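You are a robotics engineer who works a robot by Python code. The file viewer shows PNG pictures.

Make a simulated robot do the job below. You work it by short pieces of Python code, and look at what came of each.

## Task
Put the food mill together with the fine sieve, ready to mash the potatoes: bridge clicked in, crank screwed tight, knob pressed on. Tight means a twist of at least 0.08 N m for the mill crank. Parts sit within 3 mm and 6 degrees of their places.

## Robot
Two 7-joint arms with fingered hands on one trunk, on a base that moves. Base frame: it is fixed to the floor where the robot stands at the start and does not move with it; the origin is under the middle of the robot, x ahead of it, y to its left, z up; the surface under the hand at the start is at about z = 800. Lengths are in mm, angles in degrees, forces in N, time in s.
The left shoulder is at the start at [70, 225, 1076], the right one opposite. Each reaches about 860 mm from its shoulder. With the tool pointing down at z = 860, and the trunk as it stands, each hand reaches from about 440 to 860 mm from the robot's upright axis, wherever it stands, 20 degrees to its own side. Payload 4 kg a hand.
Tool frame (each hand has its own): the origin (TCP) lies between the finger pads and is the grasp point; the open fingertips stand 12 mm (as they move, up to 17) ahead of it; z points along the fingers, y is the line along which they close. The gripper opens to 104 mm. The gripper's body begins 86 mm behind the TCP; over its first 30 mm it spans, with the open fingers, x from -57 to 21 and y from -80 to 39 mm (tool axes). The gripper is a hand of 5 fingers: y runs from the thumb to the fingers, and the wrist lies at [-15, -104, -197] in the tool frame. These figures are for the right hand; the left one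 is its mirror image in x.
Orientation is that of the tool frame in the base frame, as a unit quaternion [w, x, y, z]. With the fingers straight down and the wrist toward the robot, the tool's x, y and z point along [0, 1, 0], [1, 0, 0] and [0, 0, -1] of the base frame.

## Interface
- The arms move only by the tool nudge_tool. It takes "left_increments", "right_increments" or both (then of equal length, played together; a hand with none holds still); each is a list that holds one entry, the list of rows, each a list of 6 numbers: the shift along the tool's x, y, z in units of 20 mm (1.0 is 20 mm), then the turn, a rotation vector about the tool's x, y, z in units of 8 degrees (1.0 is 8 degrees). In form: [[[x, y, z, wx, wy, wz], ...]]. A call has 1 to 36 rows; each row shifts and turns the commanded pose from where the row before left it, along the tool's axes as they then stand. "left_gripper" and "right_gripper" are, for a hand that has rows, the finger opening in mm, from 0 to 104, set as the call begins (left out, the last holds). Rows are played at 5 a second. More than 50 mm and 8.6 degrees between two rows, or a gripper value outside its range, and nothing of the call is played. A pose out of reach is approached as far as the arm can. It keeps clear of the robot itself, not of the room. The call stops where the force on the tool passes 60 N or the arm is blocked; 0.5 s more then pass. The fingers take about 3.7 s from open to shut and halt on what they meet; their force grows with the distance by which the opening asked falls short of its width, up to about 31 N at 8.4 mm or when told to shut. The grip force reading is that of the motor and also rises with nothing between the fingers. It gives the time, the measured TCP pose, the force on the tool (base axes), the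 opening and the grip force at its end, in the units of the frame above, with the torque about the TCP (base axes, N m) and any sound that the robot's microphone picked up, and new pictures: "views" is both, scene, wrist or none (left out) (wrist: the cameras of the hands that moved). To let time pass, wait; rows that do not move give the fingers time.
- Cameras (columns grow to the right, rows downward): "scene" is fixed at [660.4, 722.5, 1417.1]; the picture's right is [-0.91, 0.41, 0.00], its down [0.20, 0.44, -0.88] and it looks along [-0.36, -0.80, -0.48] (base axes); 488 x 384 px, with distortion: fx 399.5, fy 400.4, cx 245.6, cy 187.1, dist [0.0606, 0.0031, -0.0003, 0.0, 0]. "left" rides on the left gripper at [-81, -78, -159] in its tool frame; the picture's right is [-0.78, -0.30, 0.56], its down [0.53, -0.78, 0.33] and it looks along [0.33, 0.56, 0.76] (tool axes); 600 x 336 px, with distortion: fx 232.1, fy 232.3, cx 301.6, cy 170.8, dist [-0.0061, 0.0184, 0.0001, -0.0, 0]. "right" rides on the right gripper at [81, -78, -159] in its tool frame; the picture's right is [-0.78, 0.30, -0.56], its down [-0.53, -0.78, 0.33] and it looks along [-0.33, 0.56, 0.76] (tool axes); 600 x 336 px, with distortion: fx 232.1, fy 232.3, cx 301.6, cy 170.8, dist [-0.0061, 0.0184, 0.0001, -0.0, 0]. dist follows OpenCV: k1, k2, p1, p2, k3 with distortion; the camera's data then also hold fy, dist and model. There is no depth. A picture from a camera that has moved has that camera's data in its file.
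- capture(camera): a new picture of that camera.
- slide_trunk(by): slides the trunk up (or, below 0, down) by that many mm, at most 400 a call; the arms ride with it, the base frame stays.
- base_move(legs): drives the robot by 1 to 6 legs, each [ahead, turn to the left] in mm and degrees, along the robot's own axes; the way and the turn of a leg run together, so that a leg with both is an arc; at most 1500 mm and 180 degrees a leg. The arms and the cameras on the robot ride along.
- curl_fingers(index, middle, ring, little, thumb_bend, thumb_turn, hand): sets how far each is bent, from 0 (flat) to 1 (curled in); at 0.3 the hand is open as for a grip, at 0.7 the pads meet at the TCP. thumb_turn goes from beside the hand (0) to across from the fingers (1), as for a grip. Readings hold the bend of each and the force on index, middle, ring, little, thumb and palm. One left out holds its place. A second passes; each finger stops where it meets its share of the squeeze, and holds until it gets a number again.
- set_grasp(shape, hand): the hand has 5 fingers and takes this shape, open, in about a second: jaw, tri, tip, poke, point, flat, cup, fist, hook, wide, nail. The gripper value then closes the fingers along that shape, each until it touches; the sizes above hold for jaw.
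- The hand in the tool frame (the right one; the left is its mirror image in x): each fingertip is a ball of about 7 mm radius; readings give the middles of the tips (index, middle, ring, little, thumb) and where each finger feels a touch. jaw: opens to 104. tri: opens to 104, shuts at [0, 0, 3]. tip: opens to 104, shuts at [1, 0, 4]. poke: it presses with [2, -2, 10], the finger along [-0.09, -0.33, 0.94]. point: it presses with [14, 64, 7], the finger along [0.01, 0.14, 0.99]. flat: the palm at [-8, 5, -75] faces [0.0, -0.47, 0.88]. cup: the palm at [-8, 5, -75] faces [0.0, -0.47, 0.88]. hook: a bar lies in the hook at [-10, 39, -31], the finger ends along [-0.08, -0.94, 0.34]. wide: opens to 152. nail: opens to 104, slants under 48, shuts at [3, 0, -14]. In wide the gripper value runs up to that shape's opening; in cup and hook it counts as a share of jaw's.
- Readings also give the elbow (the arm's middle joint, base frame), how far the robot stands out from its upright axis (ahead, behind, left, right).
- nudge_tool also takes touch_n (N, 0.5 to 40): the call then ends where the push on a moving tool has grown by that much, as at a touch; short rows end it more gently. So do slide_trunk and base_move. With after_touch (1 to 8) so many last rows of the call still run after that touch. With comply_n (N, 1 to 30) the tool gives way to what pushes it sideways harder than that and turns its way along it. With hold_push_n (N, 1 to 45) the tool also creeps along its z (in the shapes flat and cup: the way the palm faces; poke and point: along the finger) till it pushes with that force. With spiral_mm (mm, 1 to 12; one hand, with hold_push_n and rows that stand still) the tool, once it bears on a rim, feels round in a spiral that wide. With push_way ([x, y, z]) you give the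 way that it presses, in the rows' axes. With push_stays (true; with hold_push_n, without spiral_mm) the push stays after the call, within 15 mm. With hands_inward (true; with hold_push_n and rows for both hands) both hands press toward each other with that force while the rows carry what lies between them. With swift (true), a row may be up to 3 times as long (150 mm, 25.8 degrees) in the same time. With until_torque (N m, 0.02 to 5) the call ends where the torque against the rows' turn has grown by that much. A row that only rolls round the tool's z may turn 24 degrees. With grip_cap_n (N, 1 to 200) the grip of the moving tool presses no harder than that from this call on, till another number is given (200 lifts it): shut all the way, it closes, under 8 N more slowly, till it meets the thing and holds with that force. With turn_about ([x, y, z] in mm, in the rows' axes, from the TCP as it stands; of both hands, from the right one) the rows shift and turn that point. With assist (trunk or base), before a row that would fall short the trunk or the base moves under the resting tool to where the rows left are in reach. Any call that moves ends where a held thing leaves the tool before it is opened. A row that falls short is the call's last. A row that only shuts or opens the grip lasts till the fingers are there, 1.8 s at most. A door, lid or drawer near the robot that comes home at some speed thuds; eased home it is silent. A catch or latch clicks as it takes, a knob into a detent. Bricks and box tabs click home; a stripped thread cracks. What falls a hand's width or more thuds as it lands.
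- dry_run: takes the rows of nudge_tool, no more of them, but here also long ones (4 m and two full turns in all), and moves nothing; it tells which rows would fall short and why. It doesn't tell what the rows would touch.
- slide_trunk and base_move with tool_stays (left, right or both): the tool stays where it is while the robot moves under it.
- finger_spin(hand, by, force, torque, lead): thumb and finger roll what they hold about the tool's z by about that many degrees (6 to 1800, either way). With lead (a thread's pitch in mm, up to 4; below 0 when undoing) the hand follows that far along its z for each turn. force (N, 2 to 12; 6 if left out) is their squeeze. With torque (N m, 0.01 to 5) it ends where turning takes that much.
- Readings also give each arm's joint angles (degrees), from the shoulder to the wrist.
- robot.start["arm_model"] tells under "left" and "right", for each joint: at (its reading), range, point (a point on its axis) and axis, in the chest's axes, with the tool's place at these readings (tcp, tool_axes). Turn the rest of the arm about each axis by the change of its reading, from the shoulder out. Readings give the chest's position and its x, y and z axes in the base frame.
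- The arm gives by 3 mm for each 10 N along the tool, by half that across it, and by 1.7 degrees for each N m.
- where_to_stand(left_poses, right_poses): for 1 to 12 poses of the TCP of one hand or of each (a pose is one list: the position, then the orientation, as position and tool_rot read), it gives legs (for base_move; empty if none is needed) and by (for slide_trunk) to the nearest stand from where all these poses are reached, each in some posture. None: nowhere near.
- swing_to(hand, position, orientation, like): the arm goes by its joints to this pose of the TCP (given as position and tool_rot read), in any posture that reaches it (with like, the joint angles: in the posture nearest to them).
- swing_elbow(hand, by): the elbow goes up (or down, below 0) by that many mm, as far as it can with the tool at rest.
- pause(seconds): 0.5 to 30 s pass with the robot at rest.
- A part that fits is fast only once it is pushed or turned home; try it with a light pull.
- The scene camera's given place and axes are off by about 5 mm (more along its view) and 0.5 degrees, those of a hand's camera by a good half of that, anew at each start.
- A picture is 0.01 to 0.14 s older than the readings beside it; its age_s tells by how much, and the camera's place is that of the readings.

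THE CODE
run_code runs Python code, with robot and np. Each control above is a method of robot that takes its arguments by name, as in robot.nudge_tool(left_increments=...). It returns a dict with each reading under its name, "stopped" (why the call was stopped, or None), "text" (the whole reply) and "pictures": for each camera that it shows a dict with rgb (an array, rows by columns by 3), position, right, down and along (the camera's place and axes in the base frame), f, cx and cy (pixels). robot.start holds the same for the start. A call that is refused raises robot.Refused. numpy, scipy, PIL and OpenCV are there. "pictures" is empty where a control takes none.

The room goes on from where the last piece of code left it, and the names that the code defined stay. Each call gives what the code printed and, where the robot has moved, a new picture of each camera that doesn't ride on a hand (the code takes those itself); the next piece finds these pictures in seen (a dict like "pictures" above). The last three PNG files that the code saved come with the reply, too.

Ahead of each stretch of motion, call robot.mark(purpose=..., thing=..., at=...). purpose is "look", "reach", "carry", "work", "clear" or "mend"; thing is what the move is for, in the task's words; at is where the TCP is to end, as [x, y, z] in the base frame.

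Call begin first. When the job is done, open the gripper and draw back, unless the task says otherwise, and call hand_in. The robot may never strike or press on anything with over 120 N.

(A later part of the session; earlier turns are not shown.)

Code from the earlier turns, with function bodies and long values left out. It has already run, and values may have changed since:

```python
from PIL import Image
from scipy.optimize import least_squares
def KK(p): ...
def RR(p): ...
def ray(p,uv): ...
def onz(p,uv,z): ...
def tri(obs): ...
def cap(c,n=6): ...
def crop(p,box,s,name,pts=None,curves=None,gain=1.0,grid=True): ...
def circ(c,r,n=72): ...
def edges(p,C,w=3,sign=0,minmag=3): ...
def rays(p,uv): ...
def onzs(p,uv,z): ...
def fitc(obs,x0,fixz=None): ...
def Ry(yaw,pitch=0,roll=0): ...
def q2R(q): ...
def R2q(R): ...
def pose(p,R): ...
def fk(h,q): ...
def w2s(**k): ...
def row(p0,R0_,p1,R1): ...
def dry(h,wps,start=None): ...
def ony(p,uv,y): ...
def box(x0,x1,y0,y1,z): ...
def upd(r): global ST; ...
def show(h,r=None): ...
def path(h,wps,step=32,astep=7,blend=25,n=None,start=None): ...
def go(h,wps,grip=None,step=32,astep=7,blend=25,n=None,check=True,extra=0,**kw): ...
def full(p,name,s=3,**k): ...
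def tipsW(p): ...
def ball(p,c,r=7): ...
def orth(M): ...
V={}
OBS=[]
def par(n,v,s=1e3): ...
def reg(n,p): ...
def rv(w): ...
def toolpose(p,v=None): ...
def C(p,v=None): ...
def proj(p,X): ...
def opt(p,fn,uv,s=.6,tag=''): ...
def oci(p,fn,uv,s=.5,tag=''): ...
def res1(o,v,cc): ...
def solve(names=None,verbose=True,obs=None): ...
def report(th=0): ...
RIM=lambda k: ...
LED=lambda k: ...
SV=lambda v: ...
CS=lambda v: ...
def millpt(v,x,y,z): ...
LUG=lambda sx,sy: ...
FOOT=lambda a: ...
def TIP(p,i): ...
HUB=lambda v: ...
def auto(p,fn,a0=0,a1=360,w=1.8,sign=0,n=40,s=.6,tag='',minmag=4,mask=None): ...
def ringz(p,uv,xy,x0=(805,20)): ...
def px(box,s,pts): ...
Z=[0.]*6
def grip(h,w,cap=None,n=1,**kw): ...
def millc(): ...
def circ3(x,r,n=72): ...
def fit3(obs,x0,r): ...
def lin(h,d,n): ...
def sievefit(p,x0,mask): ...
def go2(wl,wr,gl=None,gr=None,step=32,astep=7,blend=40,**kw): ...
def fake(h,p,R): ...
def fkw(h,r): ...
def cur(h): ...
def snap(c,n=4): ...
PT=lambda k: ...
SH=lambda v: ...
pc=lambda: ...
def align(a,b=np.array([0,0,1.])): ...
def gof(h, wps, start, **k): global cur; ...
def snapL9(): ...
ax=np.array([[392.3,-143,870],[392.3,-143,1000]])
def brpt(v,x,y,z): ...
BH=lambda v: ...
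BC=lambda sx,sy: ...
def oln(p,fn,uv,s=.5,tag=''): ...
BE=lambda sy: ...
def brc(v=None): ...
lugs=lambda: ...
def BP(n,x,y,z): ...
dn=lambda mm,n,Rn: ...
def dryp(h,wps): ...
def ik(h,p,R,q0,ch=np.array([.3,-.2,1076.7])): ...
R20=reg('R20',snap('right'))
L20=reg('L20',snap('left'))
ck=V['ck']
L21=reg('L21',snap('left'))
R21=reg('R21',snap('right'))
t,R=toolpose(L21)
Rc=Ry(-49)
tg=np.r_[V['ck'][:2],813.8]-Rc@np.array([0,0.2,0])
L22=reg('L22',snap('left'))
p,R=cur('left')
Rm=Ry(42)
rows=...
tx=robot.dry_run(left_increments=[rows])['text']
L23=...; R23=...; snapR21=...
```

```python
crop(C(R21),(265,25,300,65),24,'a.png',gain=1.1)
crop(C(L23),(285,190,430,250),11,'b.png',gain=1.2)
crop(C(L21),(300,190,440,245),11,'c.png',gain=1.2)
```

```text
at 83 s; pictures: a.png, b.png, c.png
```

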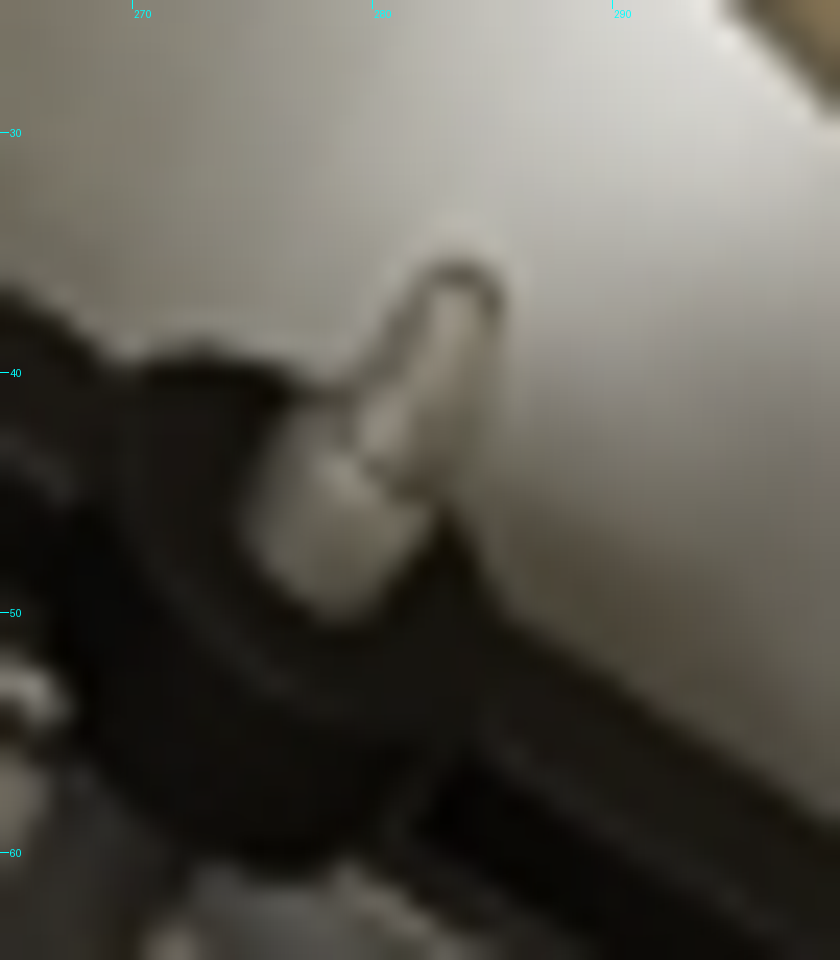

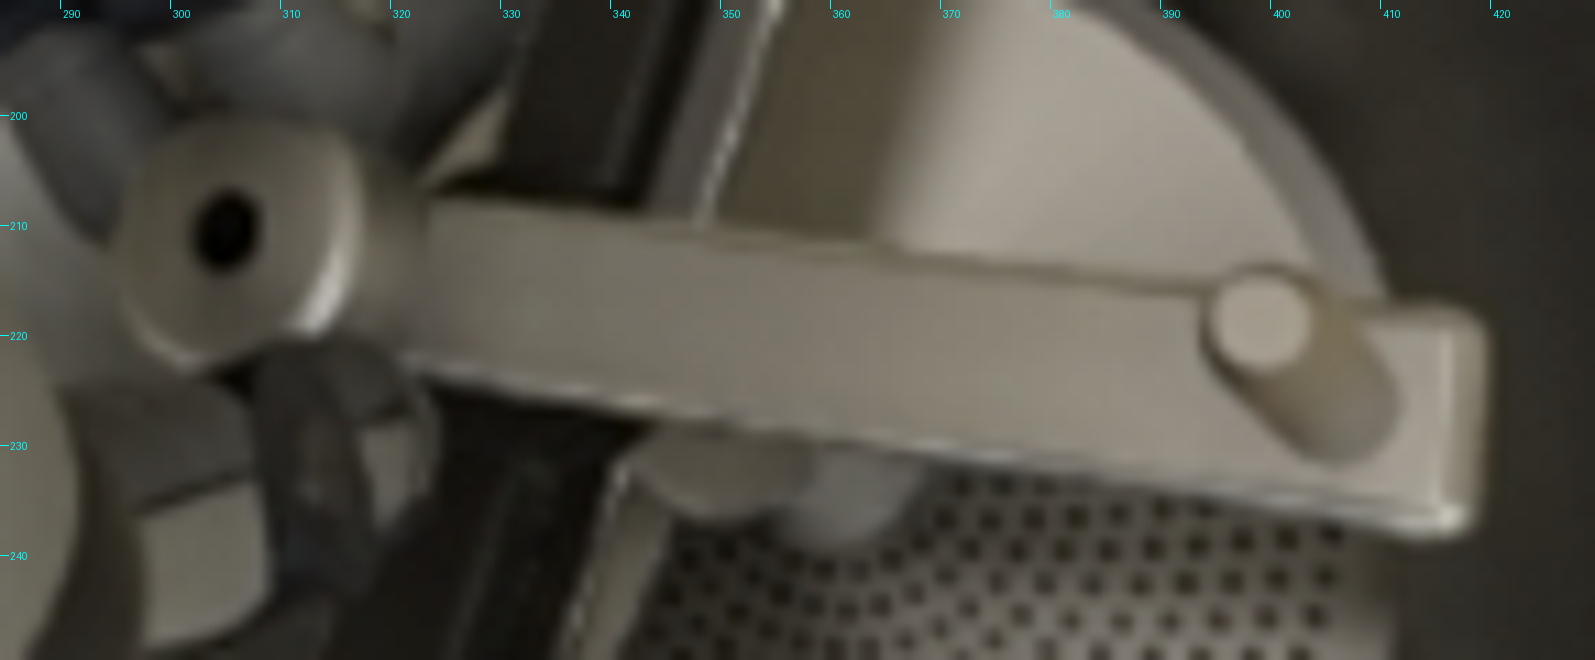

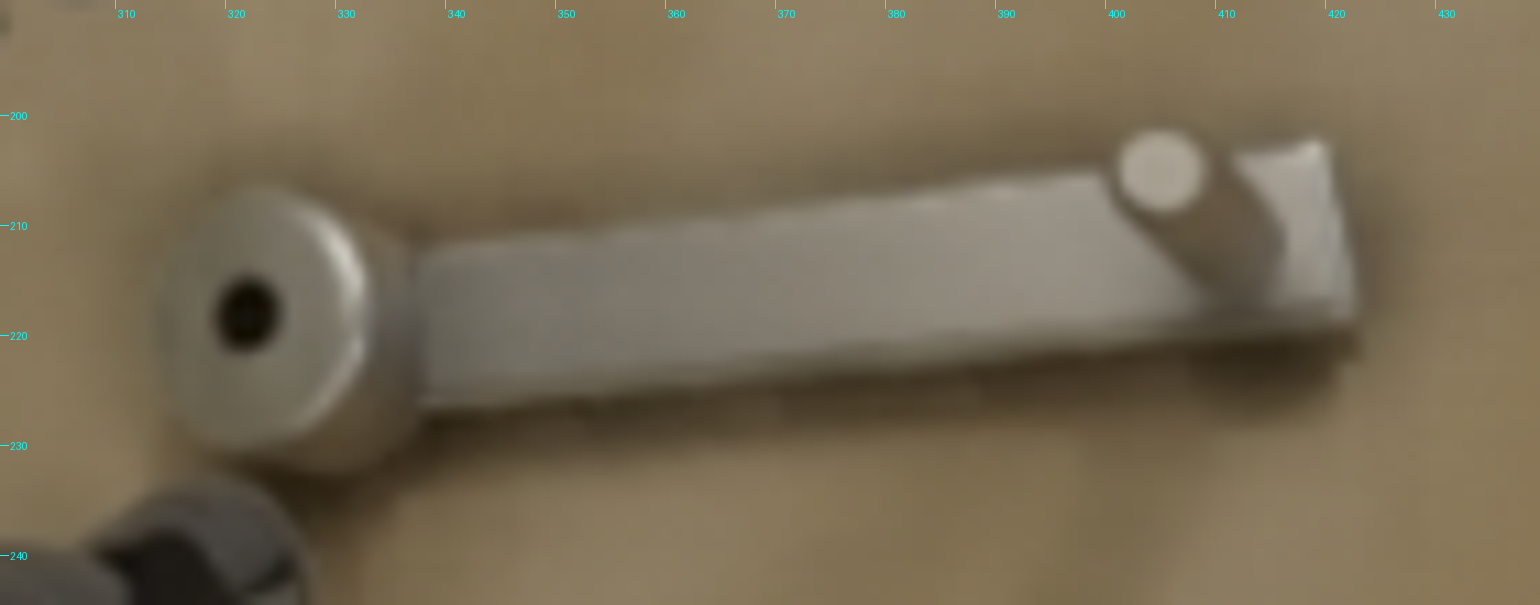

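```python
par('mill2',V['mill']);par('stub',[971.5]);par('pinb',[805],1.5)
RIM2=lambda k:(lambda v:(np.r_[v['mill2'],v['rim'][0]],v['rim'][k]))
n0=len(OBS)
auto(R20,RIM2(1),sign=1,tag='rimin',mask=lambda u,v:(u<200 and v>205) or (v>285) or (v<160 and u<280),n=60,w=2.5)
auto(L20,RIM2(1),sign=1,tag='rimin',mask=lambda u,v:(v>115) or (v<55 and u>360),n=60,w=2)
auto(R21,RIM2(1),sign=1,tag='rimin',mask=lambda u,v:(v>95) or (u<230 and v>25),n=60,w=2)
auto(L23,RIM2(1),sign=1,tag='rimin',mask=lambda u,v:(u>385) or (v>328 and u>325) or (u<285 and 268<v<305),n=60,w=2.5)
STUB=lambda v:np.r_[v['mill2'],v['stub']]
opt(R21,STUB,(283.5,37.2),.5,'stub');opt(R20,STUB,(268.3,222.3),.7,'stub');opt(L20,STUB,(365.3,77),1,'stub')
opt(L21,lambda v:np.r_[v['cp'][:2],v['pinb']],(411.3,212.6),.6,'pinb')
def CP(n,k):
    def f(v):
        L=np.linalg.norm(v['cp'][:2]-v['ck'][:2])
        loc={'hub':[0,0,0],'top':[L,0,v['cp'][2]-v['ck'][2]],'base':[L,0,v['pinb'][0]-v['ck'][2]]}[k]
        return v[n][:3]+rv([*v[n][3:5],0])@rv([0,0,v[n][5]])@np.array(loc)
    return f
par('c1',[390.5,-145,996,0,0,-80])
for p,k,uv,s in [(L23,'hub',(305.1,210.5),.3),(L23,'top',(399.1,218.7),.3),(L23,'base',(405.7,226.1),.5),(R21,'hub',(293.3,19.2),.6),(R21,'top',(300.8,61.7),.6),(R21,'base',(290.2,74.8),.9)]: opt(p,CP('c1',k),uv,s,'c1')
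solve(verbose=['mill2','stub','c1','pinb','ck','cp','d_L23','d_R21','m_left'])
for o in OBS[n0:]:
    e=res1(o,V,{});print(o[1].get('name'),o[5],e if len(e)<3 else np.sqrt(np.mean(e**2)))
t,R=toolpose(L23);print(t,R.T@(V['c1'][:3]-t))
```

```text
m_left [-0.24  0.91 -1.08  0.26  0.14  0.13] +- [0.49 0.49 0.51 0.08 0.08 0.08]
ck [364.88 204.74 815.72] +- [0.55 0.55 0.92]
cp [293.24 183.72 825.98] +- [0.5  0.58 1.03]
d_R21 [ 0.44 -0.15 -0.1  -0.02 -0.   -0.09] +- [0.4  0.35 0.36 0.09 0.1  0.1 ]
d_L23 [-0.07  0.    0.28 -0.   -0.   -0.02] +- [0.33 0.31 0.34 0.1  0.1  0.1 ]
mill2 [ 393.14 -143.63] +- [0.34 0.32]
stub [970.35] +- [0.86]
pinb [803.33] +- [1.11]
c1 [ 390.72 -145.74  998.61    1.63    2.94  -81.94] +- [0.42 0.65 0.95 0.71 1.06 0.29]
R20 rimin 0.13606806915268022
L20 rimin 0.12132879111058306
R21 rimin 0.12490337788677094
L23 rimin 0.13979667246354846
R21 stub [0.19 0.07]
R20 stub [-0.07  0.3 ]
L20 stub [-0.72  0.25]
L21 pinb [-0.12 -0.82]
L23 c1 [-0.11 -0.01]
L23 c1 [-0.02  0.09]
L23 c1 [ 0.03 -0.04]
R21 c1 [-0.13  0.44]
R21 c1 [0.71 0.41]
R21 c1 [-0.15 -0.29]
[ 390.06 -144.71  996.35] [-1.21 -0.19 -2.26]
at 83 s; pictures: none, as the robot has not moved
```

```python
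def crankc(x,pb=-11):
    Rr=rv([*x[3:5],0])@rv([0,0,x[5]]);L=74.7
    cs=[circ((0,0,0),11),circ((0,0,-15.5),11),circ((L,0,9.3),4),circ((L,0,pb),4),np.array([[10,6.8,pb],[82,6.8,pb],[82,-6.8,pb],[10,-6.8,pb]])]
    return [x[:3]+c@Rr.T for c in cs]
x0=V['c1'].copy()
crop(C(R23),(275,10,315,90),14,'a.png',gain=1.3,curves=crankc(x0))
im=Image.open('a.png');x1=x0.copy();x1[4]=0;x1[3]=2.05
im2=crop(C(R23),(275,10,315,90),14,'a.png',gain=1.3,curves=crankc(x1));im3=crop(C(R23),(275,10,315,90),14,'a.png',gain=1.3)
W=Image.new('RGB',(im2.width*3,im2.height));W.paste(crop(C(R23),(275,10,315,90),14,'a.png',gain=1.3,curves=crankc(x0)),(0,0));W.paste(im2,(im2.width,0));W.paste(im3,(2*im2.width,0));W.save('a.png')
crop(C(L23),(285,190,430,250),11,'b.png',gain=1.2,curves=crankc(x0))
crop(C(L21),(300,190,440,245),11,'c.png',gain=1.2,curves=crankc(np.r_[V['ck'],0,0,np.degrees(np.arctan2(*(V['cp']-V['ck'])[[1,0]]))]))
```

```text
at 83 s; pictures: a.png, b.png, c.png
```

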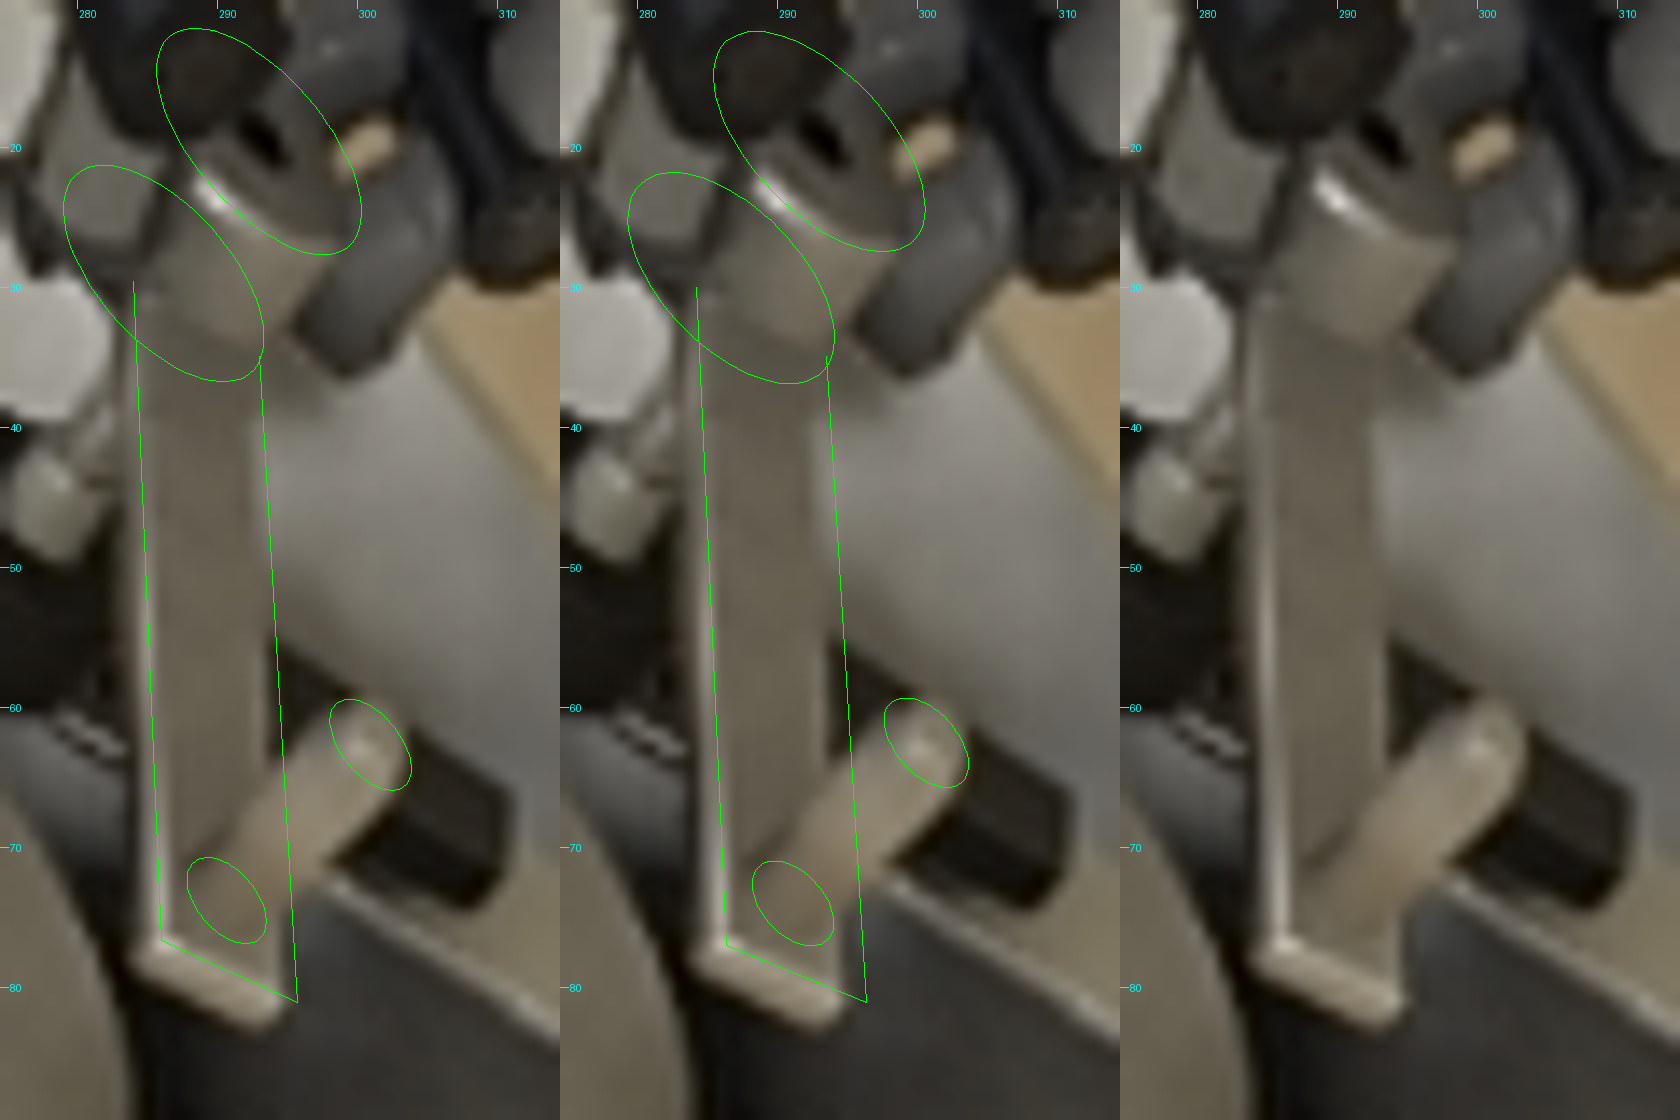

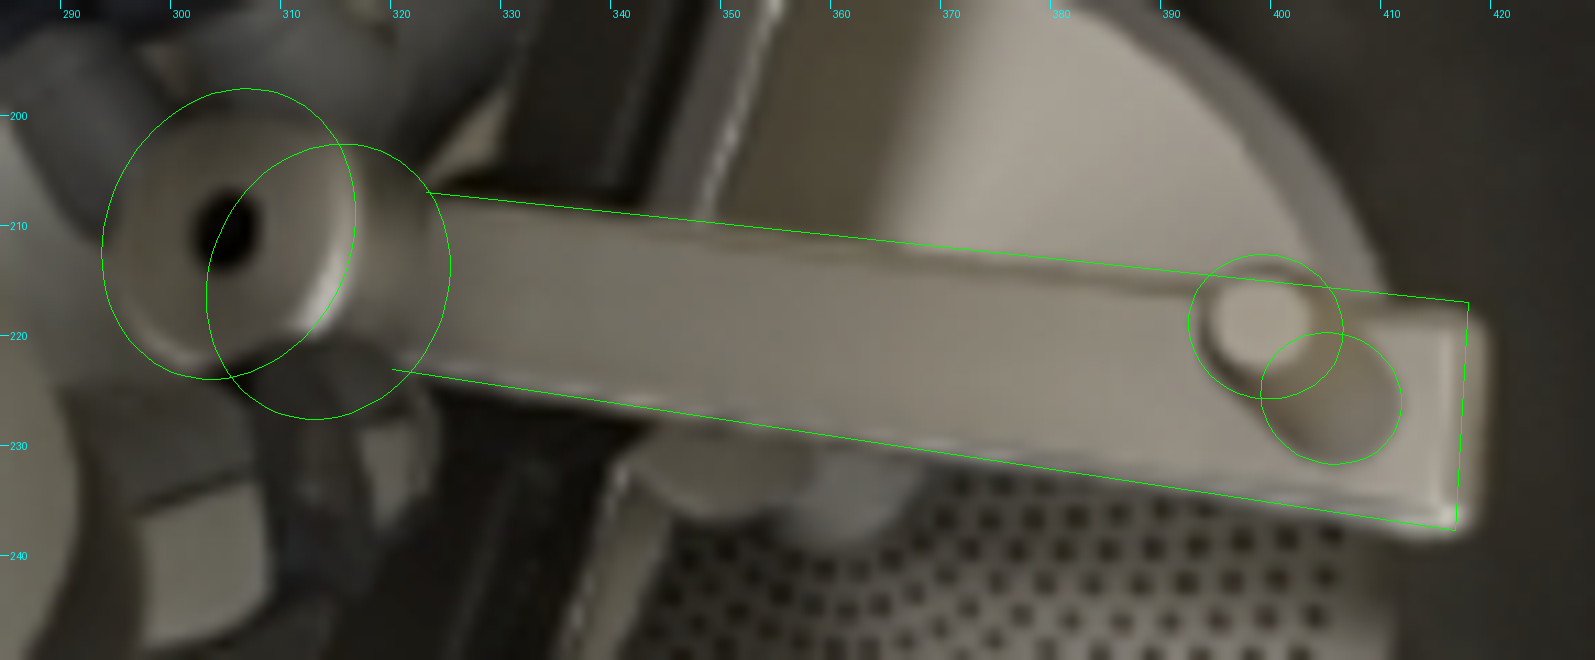

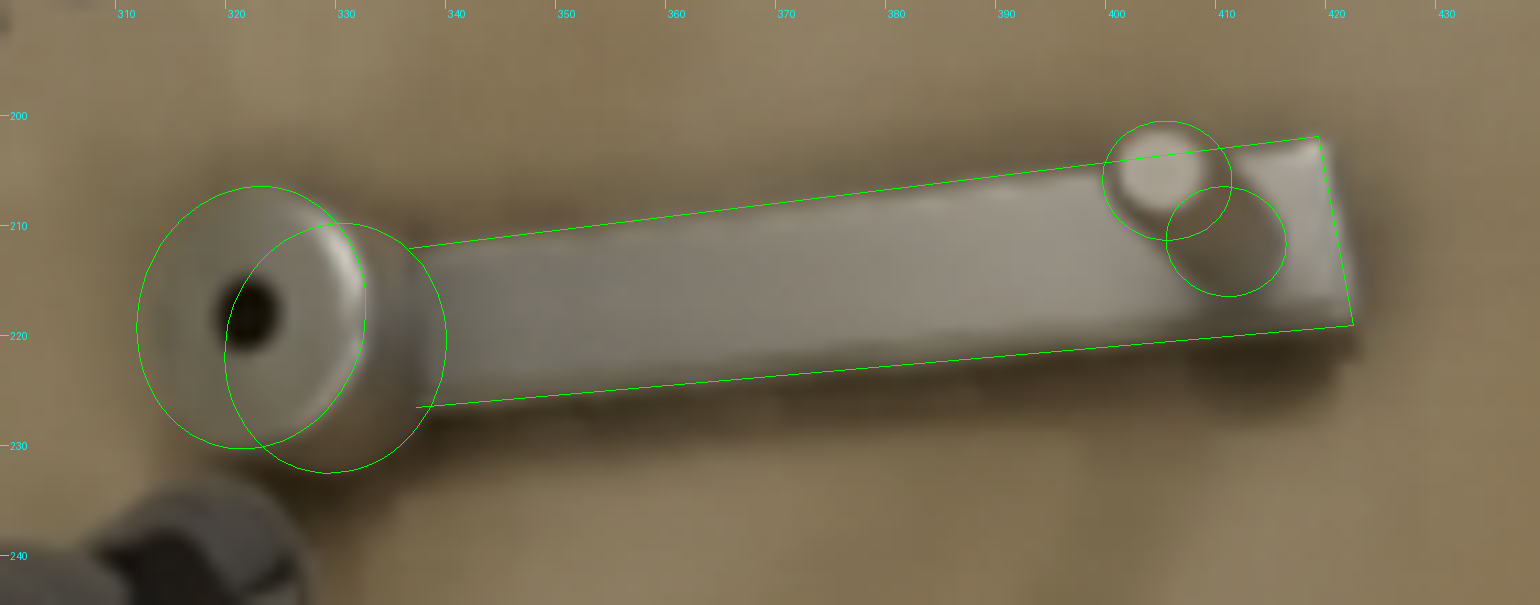

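```python
t,R=toolpose(L23);x=V['c1'];Rk=rv([*x[3:5],0]);bot=x[:3]-15.5*Rk[:,2];offC=R.T@(bot-t);Rn=Rk.T@R
tg=np.r_[V['mill2'],0]-Rn@offC;print(bot,offC,tg+[0,0,971])
rows=path('left',[(tg+[0,0,977],Rn)],n=3,start=(t,R))+dn(13,10,Rn)
tx=robot.dry_run(left_increments=[rows])['text'];print(tx[:200])
if tx.startswith('every'):
    r=upd(robot.nudge_tool(left_increments=[rows],touch_n=3));show('left');print(cur('left')[0])
    L24=reg('L24',snap('left'));R24=snapR21();S24=snap('scene',8)
    crop(C(L24),(260,110,480,336),6,'a.png',gain=1.3,curves=[circ(*RIM2(1)(V))])
    crop(C(R24),(220,0,350,100),10,'b.png',gain=1.3)
    crop(C(S24),(160,135,240,205),13,'c.png',gain=1.3)
```

```text
[ 389.93 -145.3   983.13] [-0.37 -0.53 13.21] [ 392.6  -142.67  984.18]
every row is in reach
left fingertips at the last pose, as now bent (base frame): [[409.0, -142.0, 974.0], [397.0, -128.0, 973.0], [370.0, -124.0, 1042.0], [361.0, -116.0, 1045.0], [382.0, -152.0, 974
left t 86.3 stop stopped in row 13 (left hand): the force on the tool changed by as much as was asked; the commanded pose now lies on the row's line, as far along as the tool got pos [392.1, -142.8, 979.9] yaw 41.9 z [0.053, -0.028, -0.998] F [0.3, 0.3, 1.1] T [0.05, -0.02, -0.02] w 8.8 gf 13.3 [11.1, 5.1, 0.1, 0.1, 14.4, 0.0]
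   tips [[-10.0, 11.3, 5.3], [8.6, 12.2, 4.1], [25.1, -4.0, -65.7], [36.6, -6.0, -69.9], [0.0, -14.7, 3.2]] q [108.1, -18.7, -97.9, 90.9, -95.1, 107.8, -31.7]
   extra {'left_touch': [[-8.7, 8.0, 4.7], [5.8, 8.5, 3.0], None, None, [-0.1, -11.2, 2.9]], "left joints allow a turn about the tool's z of": [130.0, 0.0], 'stopped in row 13 (left hand)': "the force on the tool changed by as much as was asked; the commanded pose now lies on the row's line, as far along as the tool got"}
[ 392.74 -142.77  979.19]
at 86 s; pictures: scene, a.png, b.png, c.png
```

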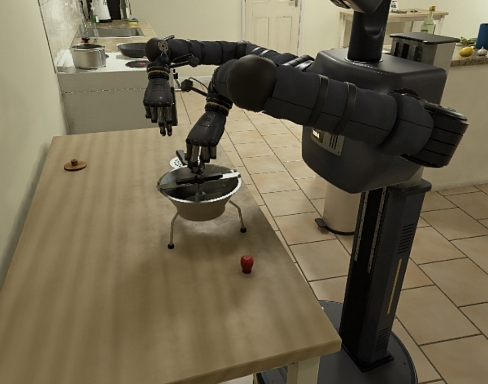

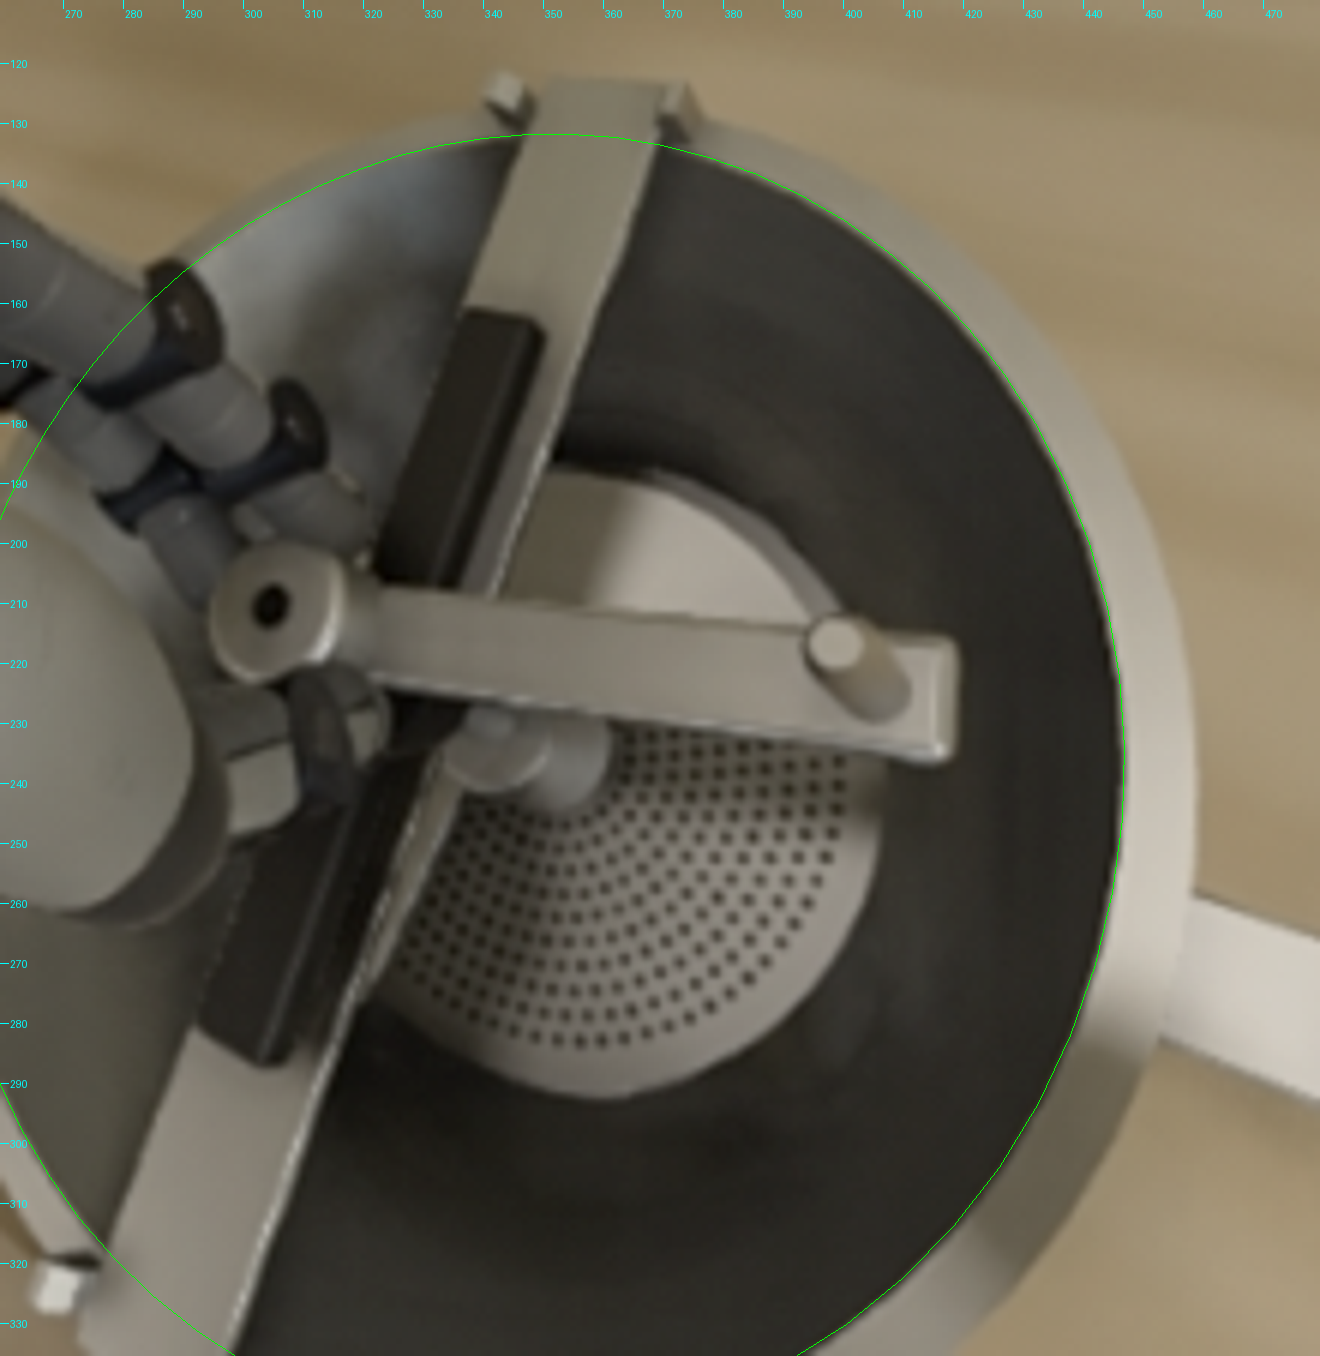

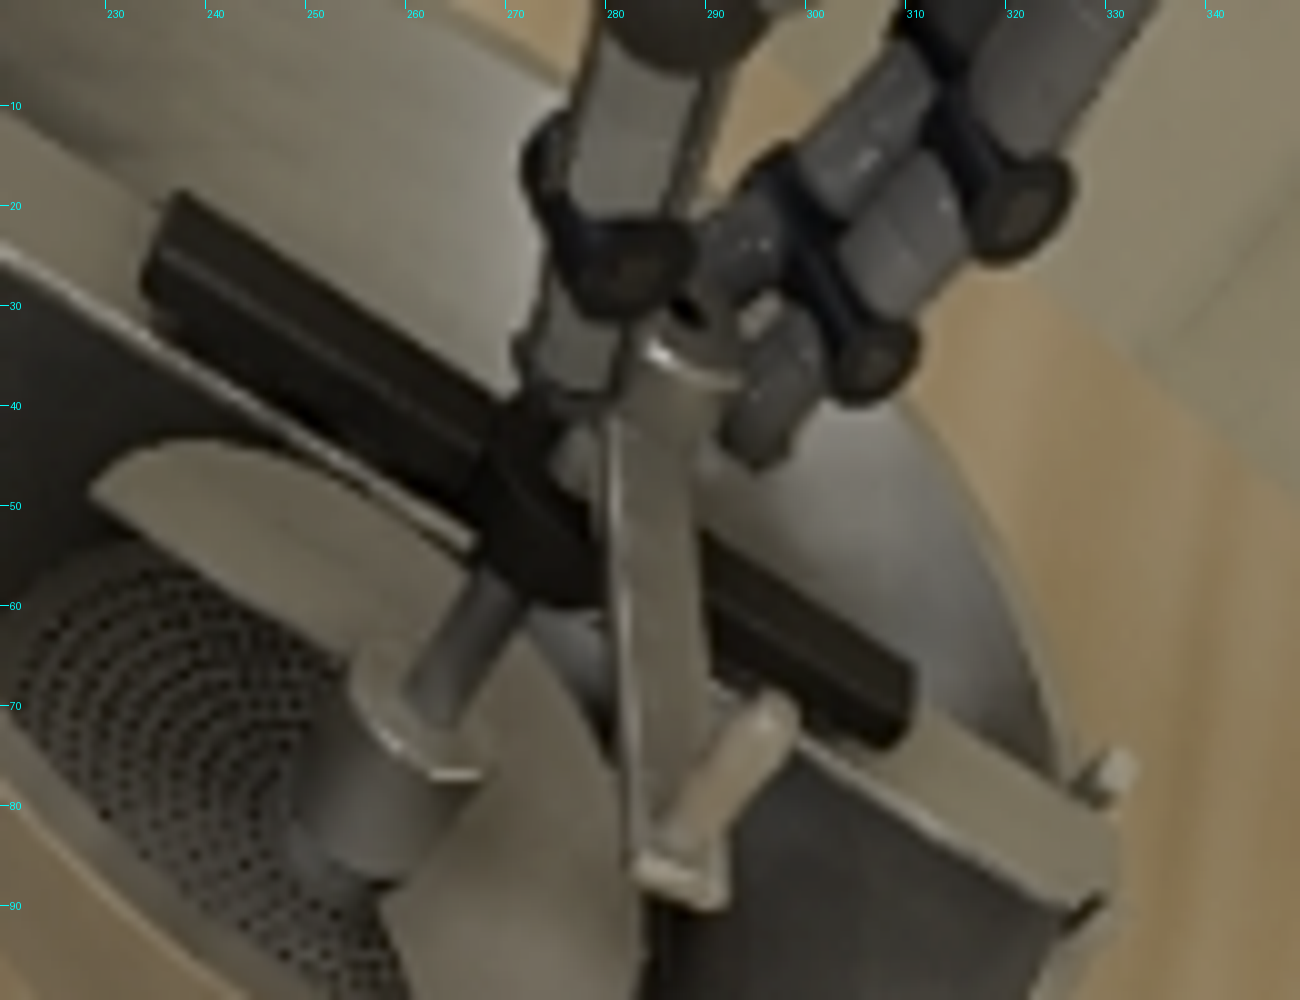

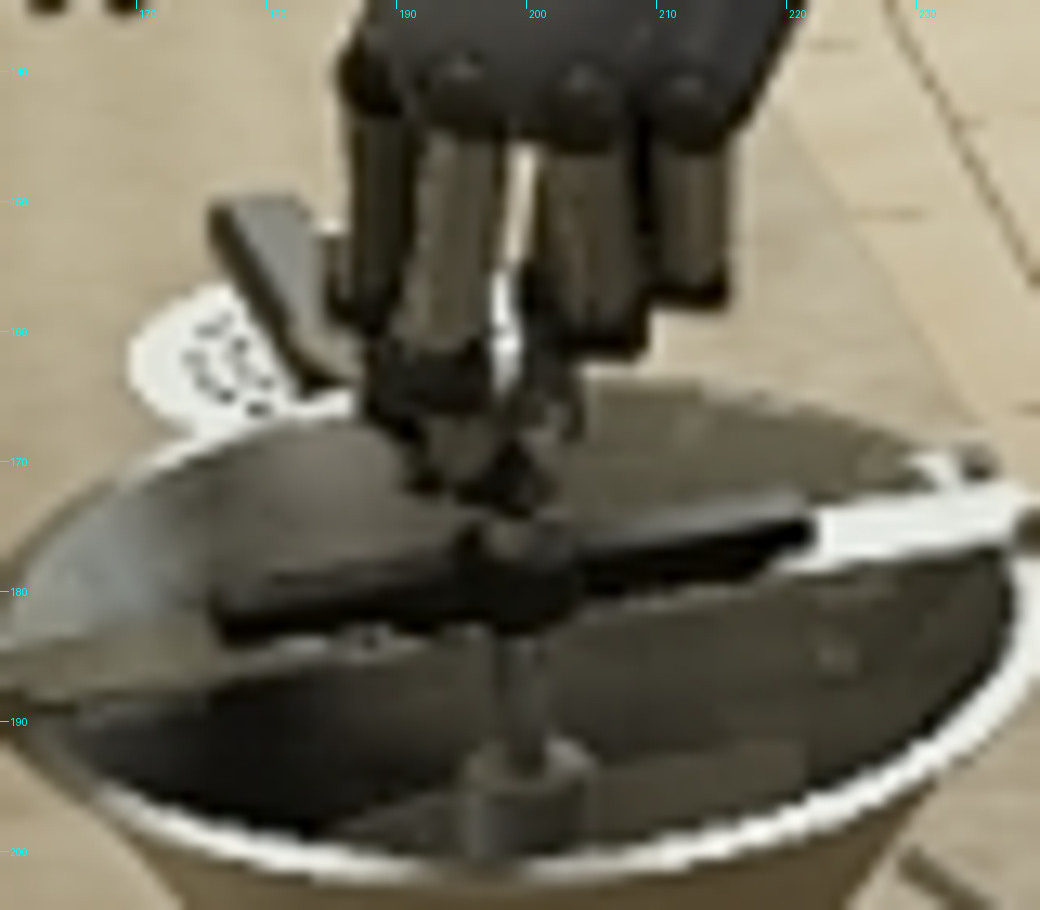

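```python
def fitcrank(obs,x0):
    def f(x):
        v=dict(V);v['cx']=x;return np.concatenate([(proj(C(p),CP('cx',k)(v))-uv).ravel()/s for p,k,uv,s in obs]+[x[3:5]/3])
    s=least_squares(f,x0);return s.x
auto(L24,RIM2(1),sign=1,tag='rimin',mask=lambda u,v:(u>385),n=60,w=2.5);solve(names=['d_L24'])
c2=fitcrank([(L24,'hub',(304.6,210.6),.3),(L24,'top',(398.7,216.7),.3),(R21,'hub',(288,30.4),.5),(R21,'top',(297.3,70.5),.6)],V['c1']);print(c2)
t,R=toolpose(L24);down=R.T@np.array([0,0,-1.]);about=R.T@(np.r_[V['mill2'],t[2]]-t);print(about,down)
robot.mark(purpose='work',thing='crank',at=[393,-143.6,978])
rows=[[0,0,0]+[float(x) for x in down*a/8] for a in [4]+[8]*14+[4]]
kw=dict(left_increments=[rows],turn_about=[float(x) for x in about])
tx=robot.dry_run(left_increments=[rows])['text'];print(tx[:200])
if tx.startswith('every'):
    r=upd(robot.nudge_tool(**kw,hold_push_n=3,push_way=[float(x) for x in down],until_torque=.15));show('left');print(cur('left')[0])
    L25=reg('L25',snap('left'));R25=snapR21();S25=snap('scene',8)
    crop(C(L25),(260,110,480,336),6,'a.png',gain=1.3,curves=[circ(*RIM2(1)(V))])
    crop(C(R25),(200,0,350,110),9,'b.png',gain=1.3)
    crop(C(S25),(160,135,240,205),13,'c.png',gain=1.3)
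```

```text
d_L24 [ 0.49  0.01  0.05 -0.   -0.02  0.  ] +- [0.22 0.12 0.39 0.1  0.1  0.1 ]
[ 393.69 -143.71  981.68   -0.08   -0.01  -80.96]
[-0.29 -0.66  0.  ] [ 0.06 -0.02  1.  ]
every row is in reach
left fingertips at the last pose, as now bent (base frame): [[386.0, -155.0, 975.0], [405.0, -152.0, 975.0], [420.0, -130.0, 1043.0], [432.0, -126.0, 1046.0], [390.0, -127.0, 975
left t 90.1 stop None pos [393.7, -143.5, 978.8] yaw -78.2 z [-0.052, -0.038, -0.998] F [-0.1, -0.4, 3.7] T [-0.06, 0.01, 0.01] w 7.4 gf 16.0 [11.7, 6.7, 0.1, 0.0, 17.1, 0.0]
   tips [[-10.0, 11.3, 5.3], [8.6, 12.2, 4.1], [25.1, -4.0, -65.7], [36.6, -6.0, -69.9], [0.3, -16.1, 4.0]] q [101.6, 12.6, -97.3, 106.3, -89.1, 44.5, -160.7]
   extra {'left_touch': [[-8.0, 6.5, 5.1], [6.2, 8.2, 4.7], None, None, [-0.6, -11.5, 3.6]], "left joints allow a turn about the tool's z of": [0.0, -120.0]}
[ 393.45 -143.49  978.71]
at 90 s; pictures: scene, a.png, b.png, c.png
```

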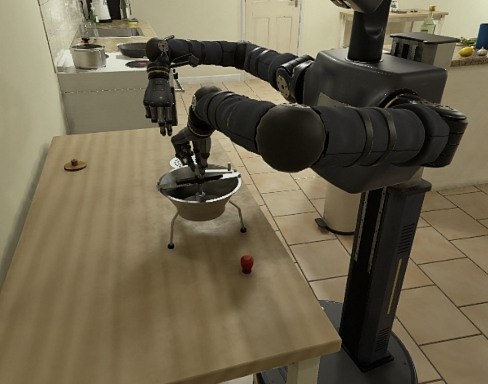

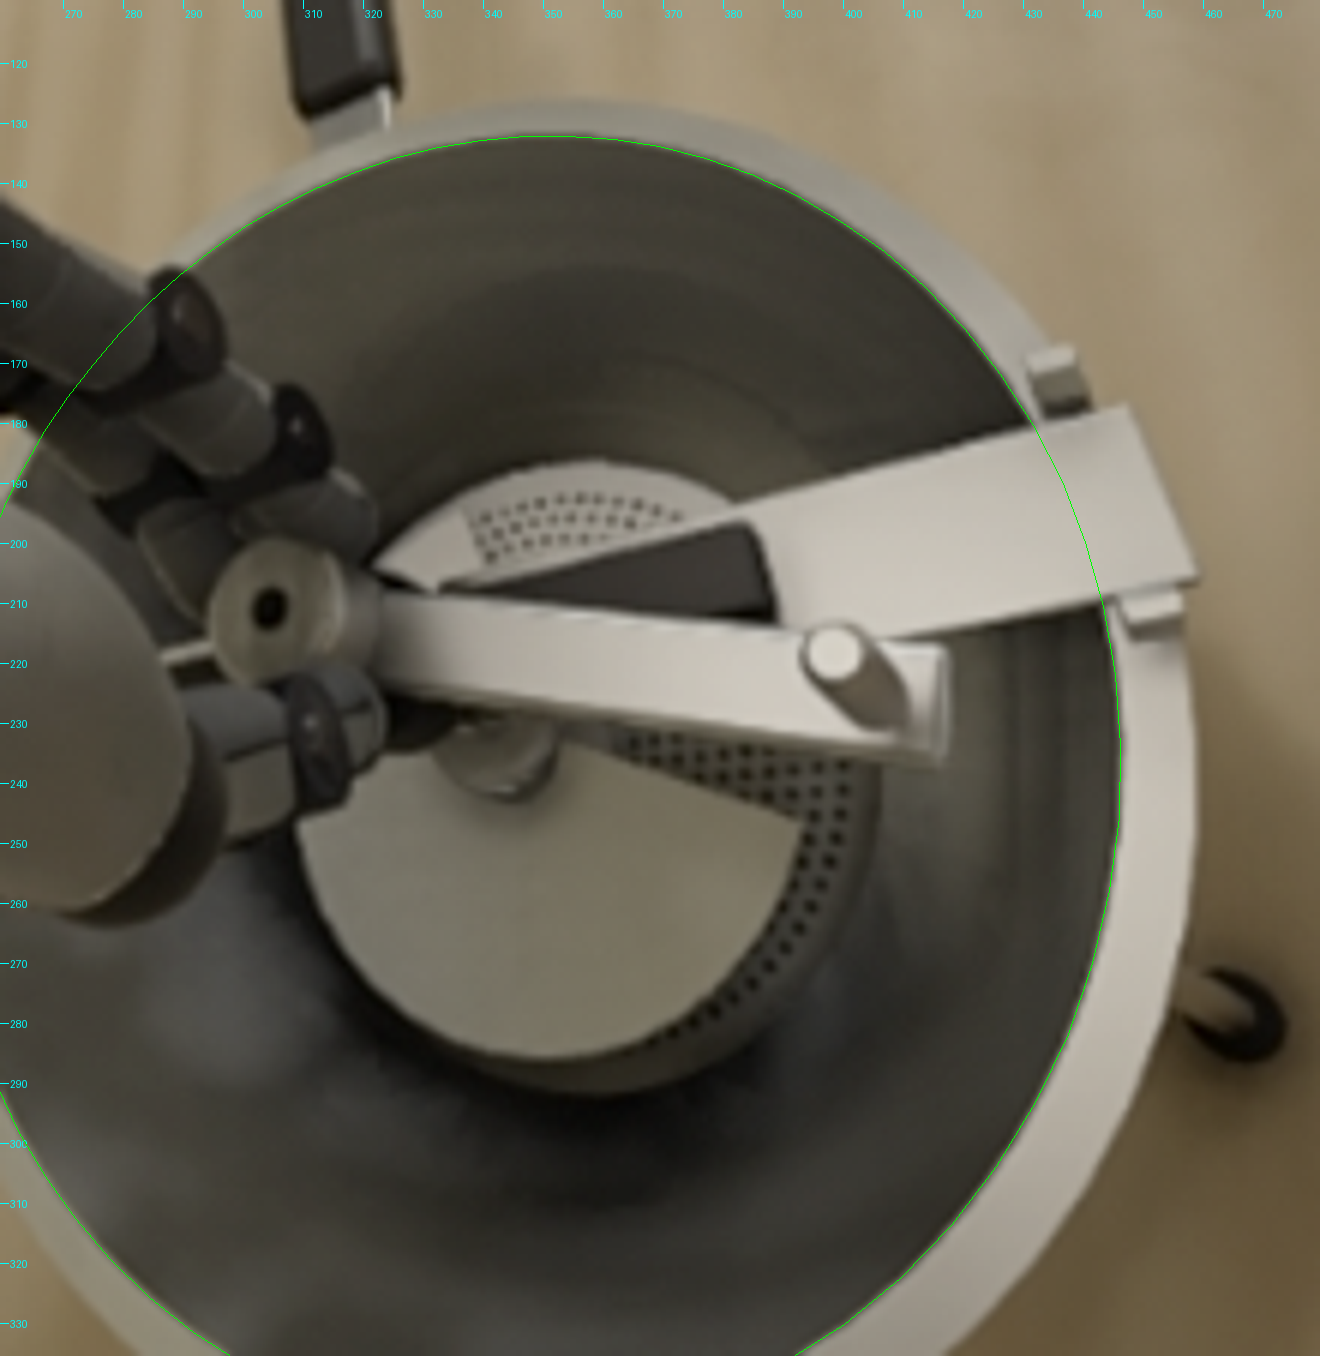

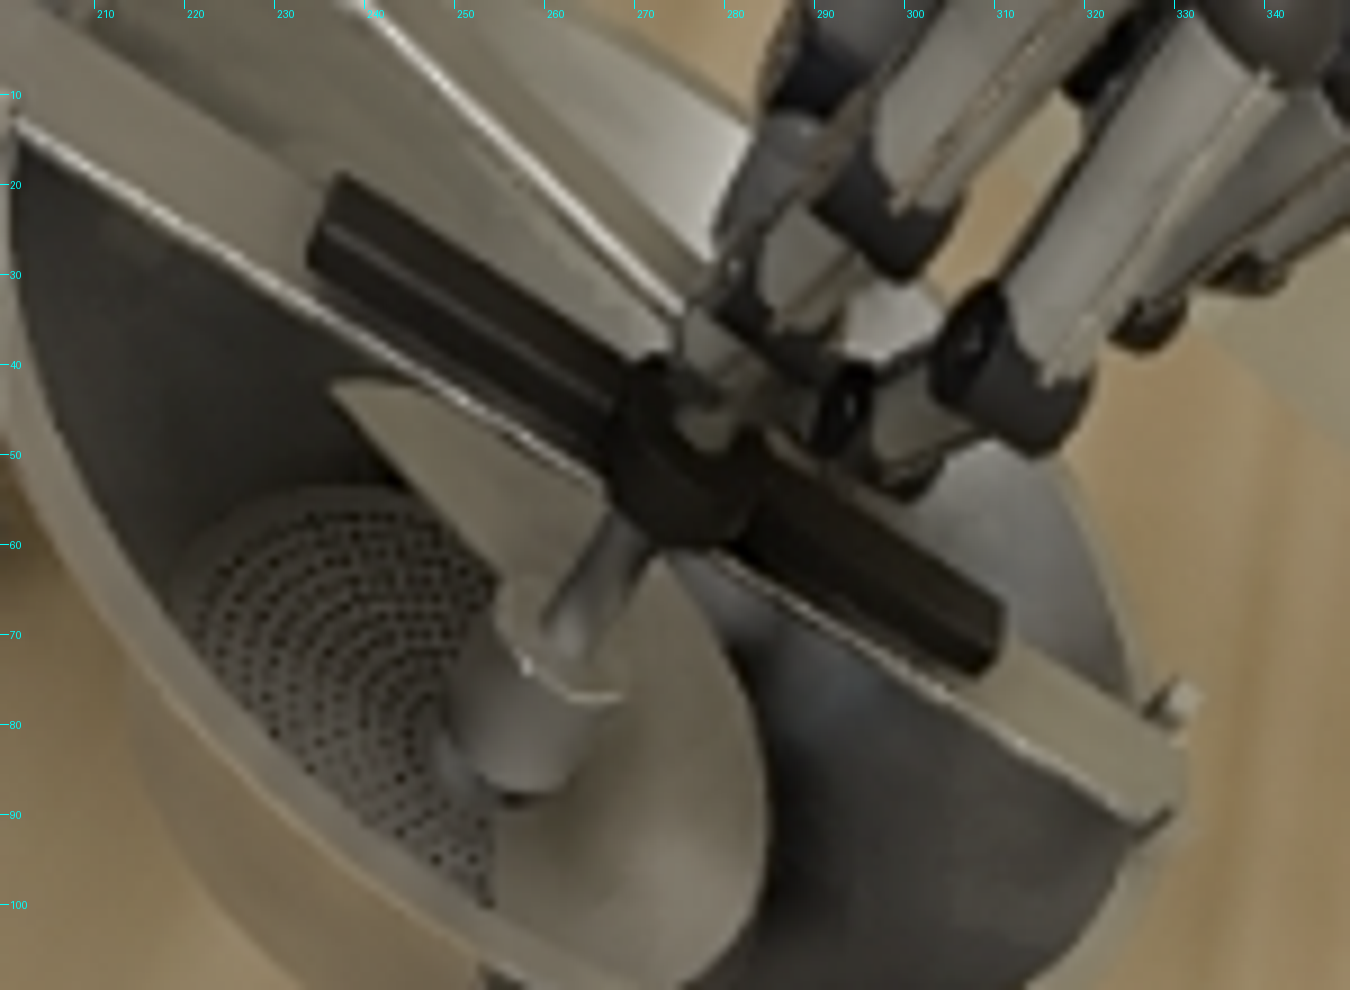

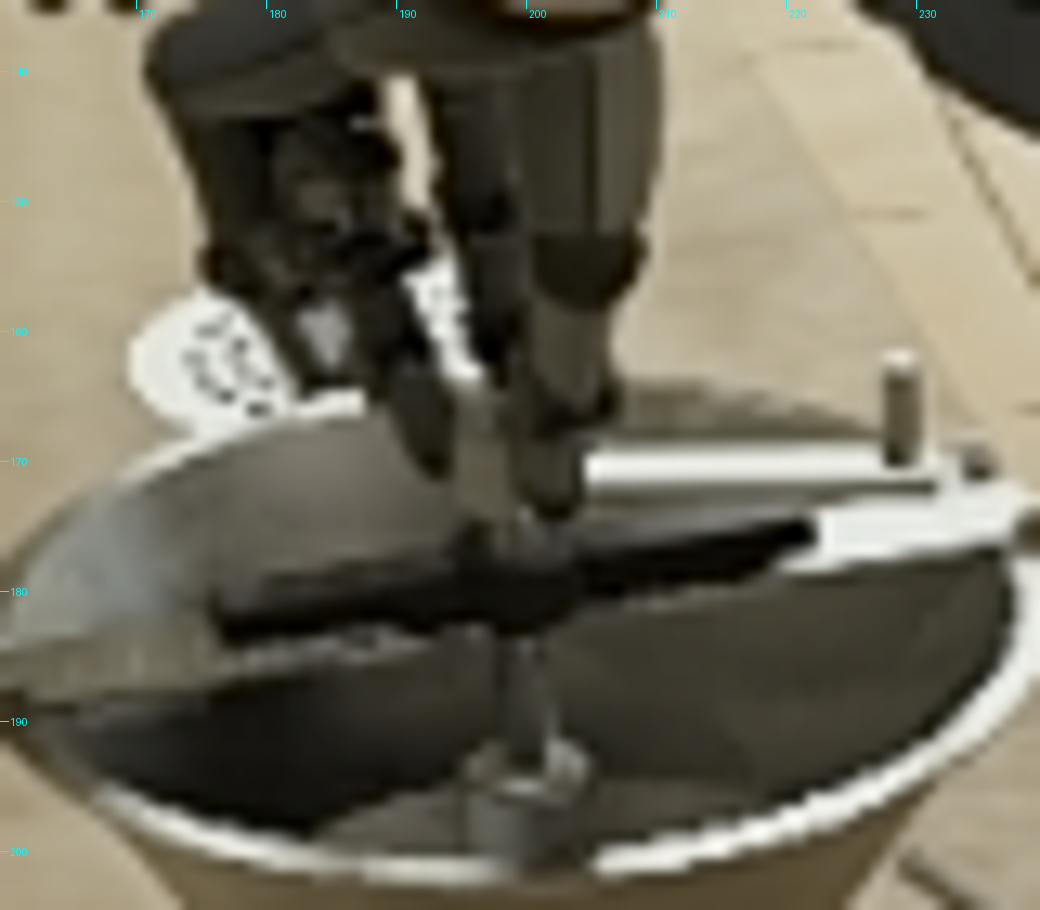

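```python
r=upd(robot.nudge_tool(left_increments=[lin('left',[0,0,2.8],2)+[Z]*3]));show('left');print(cur('left')[0])
R26=snapR21();L26=reg('L26',snap('left'))
crop(C(R26),(200,0,350,110),9,'b.png',gain=1.3)
def ang(p,uv,z):
    d=onz(C(p),uv,z)[:2]-V['mill2'];return np.linalg.norm(d),np.degrees(np.arctan2(d[1],d[0]))
print(tri([(C(R21),(235.7,42.5)),(C(L25),(393.7,246.5))]))
for z in (890,895): print(ang(R21,(228.3,48.7),z),ang(R21,(235.7,42.5),z))
print(ang(R21,(254,100),869),ang(R21,(260,99),869))
```

```text
left t 91.3 stop None pos [393.8, -142.4, 980.2] yaw -78.0 z [-0.055, -0.034, -0.998] F [-1.1, -0.1, -2.2] T [0.02, -0.01, 0.02] w 7.6 gf 15.7 [12.9, 6.9, 0.0, 0.1, 16.6, 0.0]
   tips [[-9.1, 11.0, 5.2], [8.6, 12.2, 4.1], [25.1, -4.0, -65.7], [36.6, -6.0, -69.9], [0.9, -16.0, 3.0]] q [101.8, 12.5, -97.2, 106.2, -88.9, 44.9, -160.6]
   extra {'left_mean force': [-0.07, -0.31, -2.19], 'left_touch': [[-7.2, 7.1, 4.7], [6.3, 7.7, 5.4], None, None, [1.1, -10.9, 2.8]], 'right_mean force': [-0.44, -0.04, -0.2], "left joints allow a turn about the tool's z of": [0.0, -120.0]}
[ 393.72 -142.79  979.9 ]
(array([ 345.79, -115.19,  902.1 ]), [0.09717037461292619, 0.09717037461304577])
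(np.float64(58.378029467945616), np.float64(157.1343070927047)) (np.float64(62.94725359241991), np.float64(136.30551534338252))
(np.float64(56.91373534383403), np.float64(162.77102443920543)) (np.float64(59.389118362616564), np.float64(141.124157818067))
(np.float64(32.27368358330122), np.float64(-81.19655081783979)) (np.float64(28.58475142897987), np.float64(-59.170383843853315))
at 91 s; pictures: scene, b.png
```

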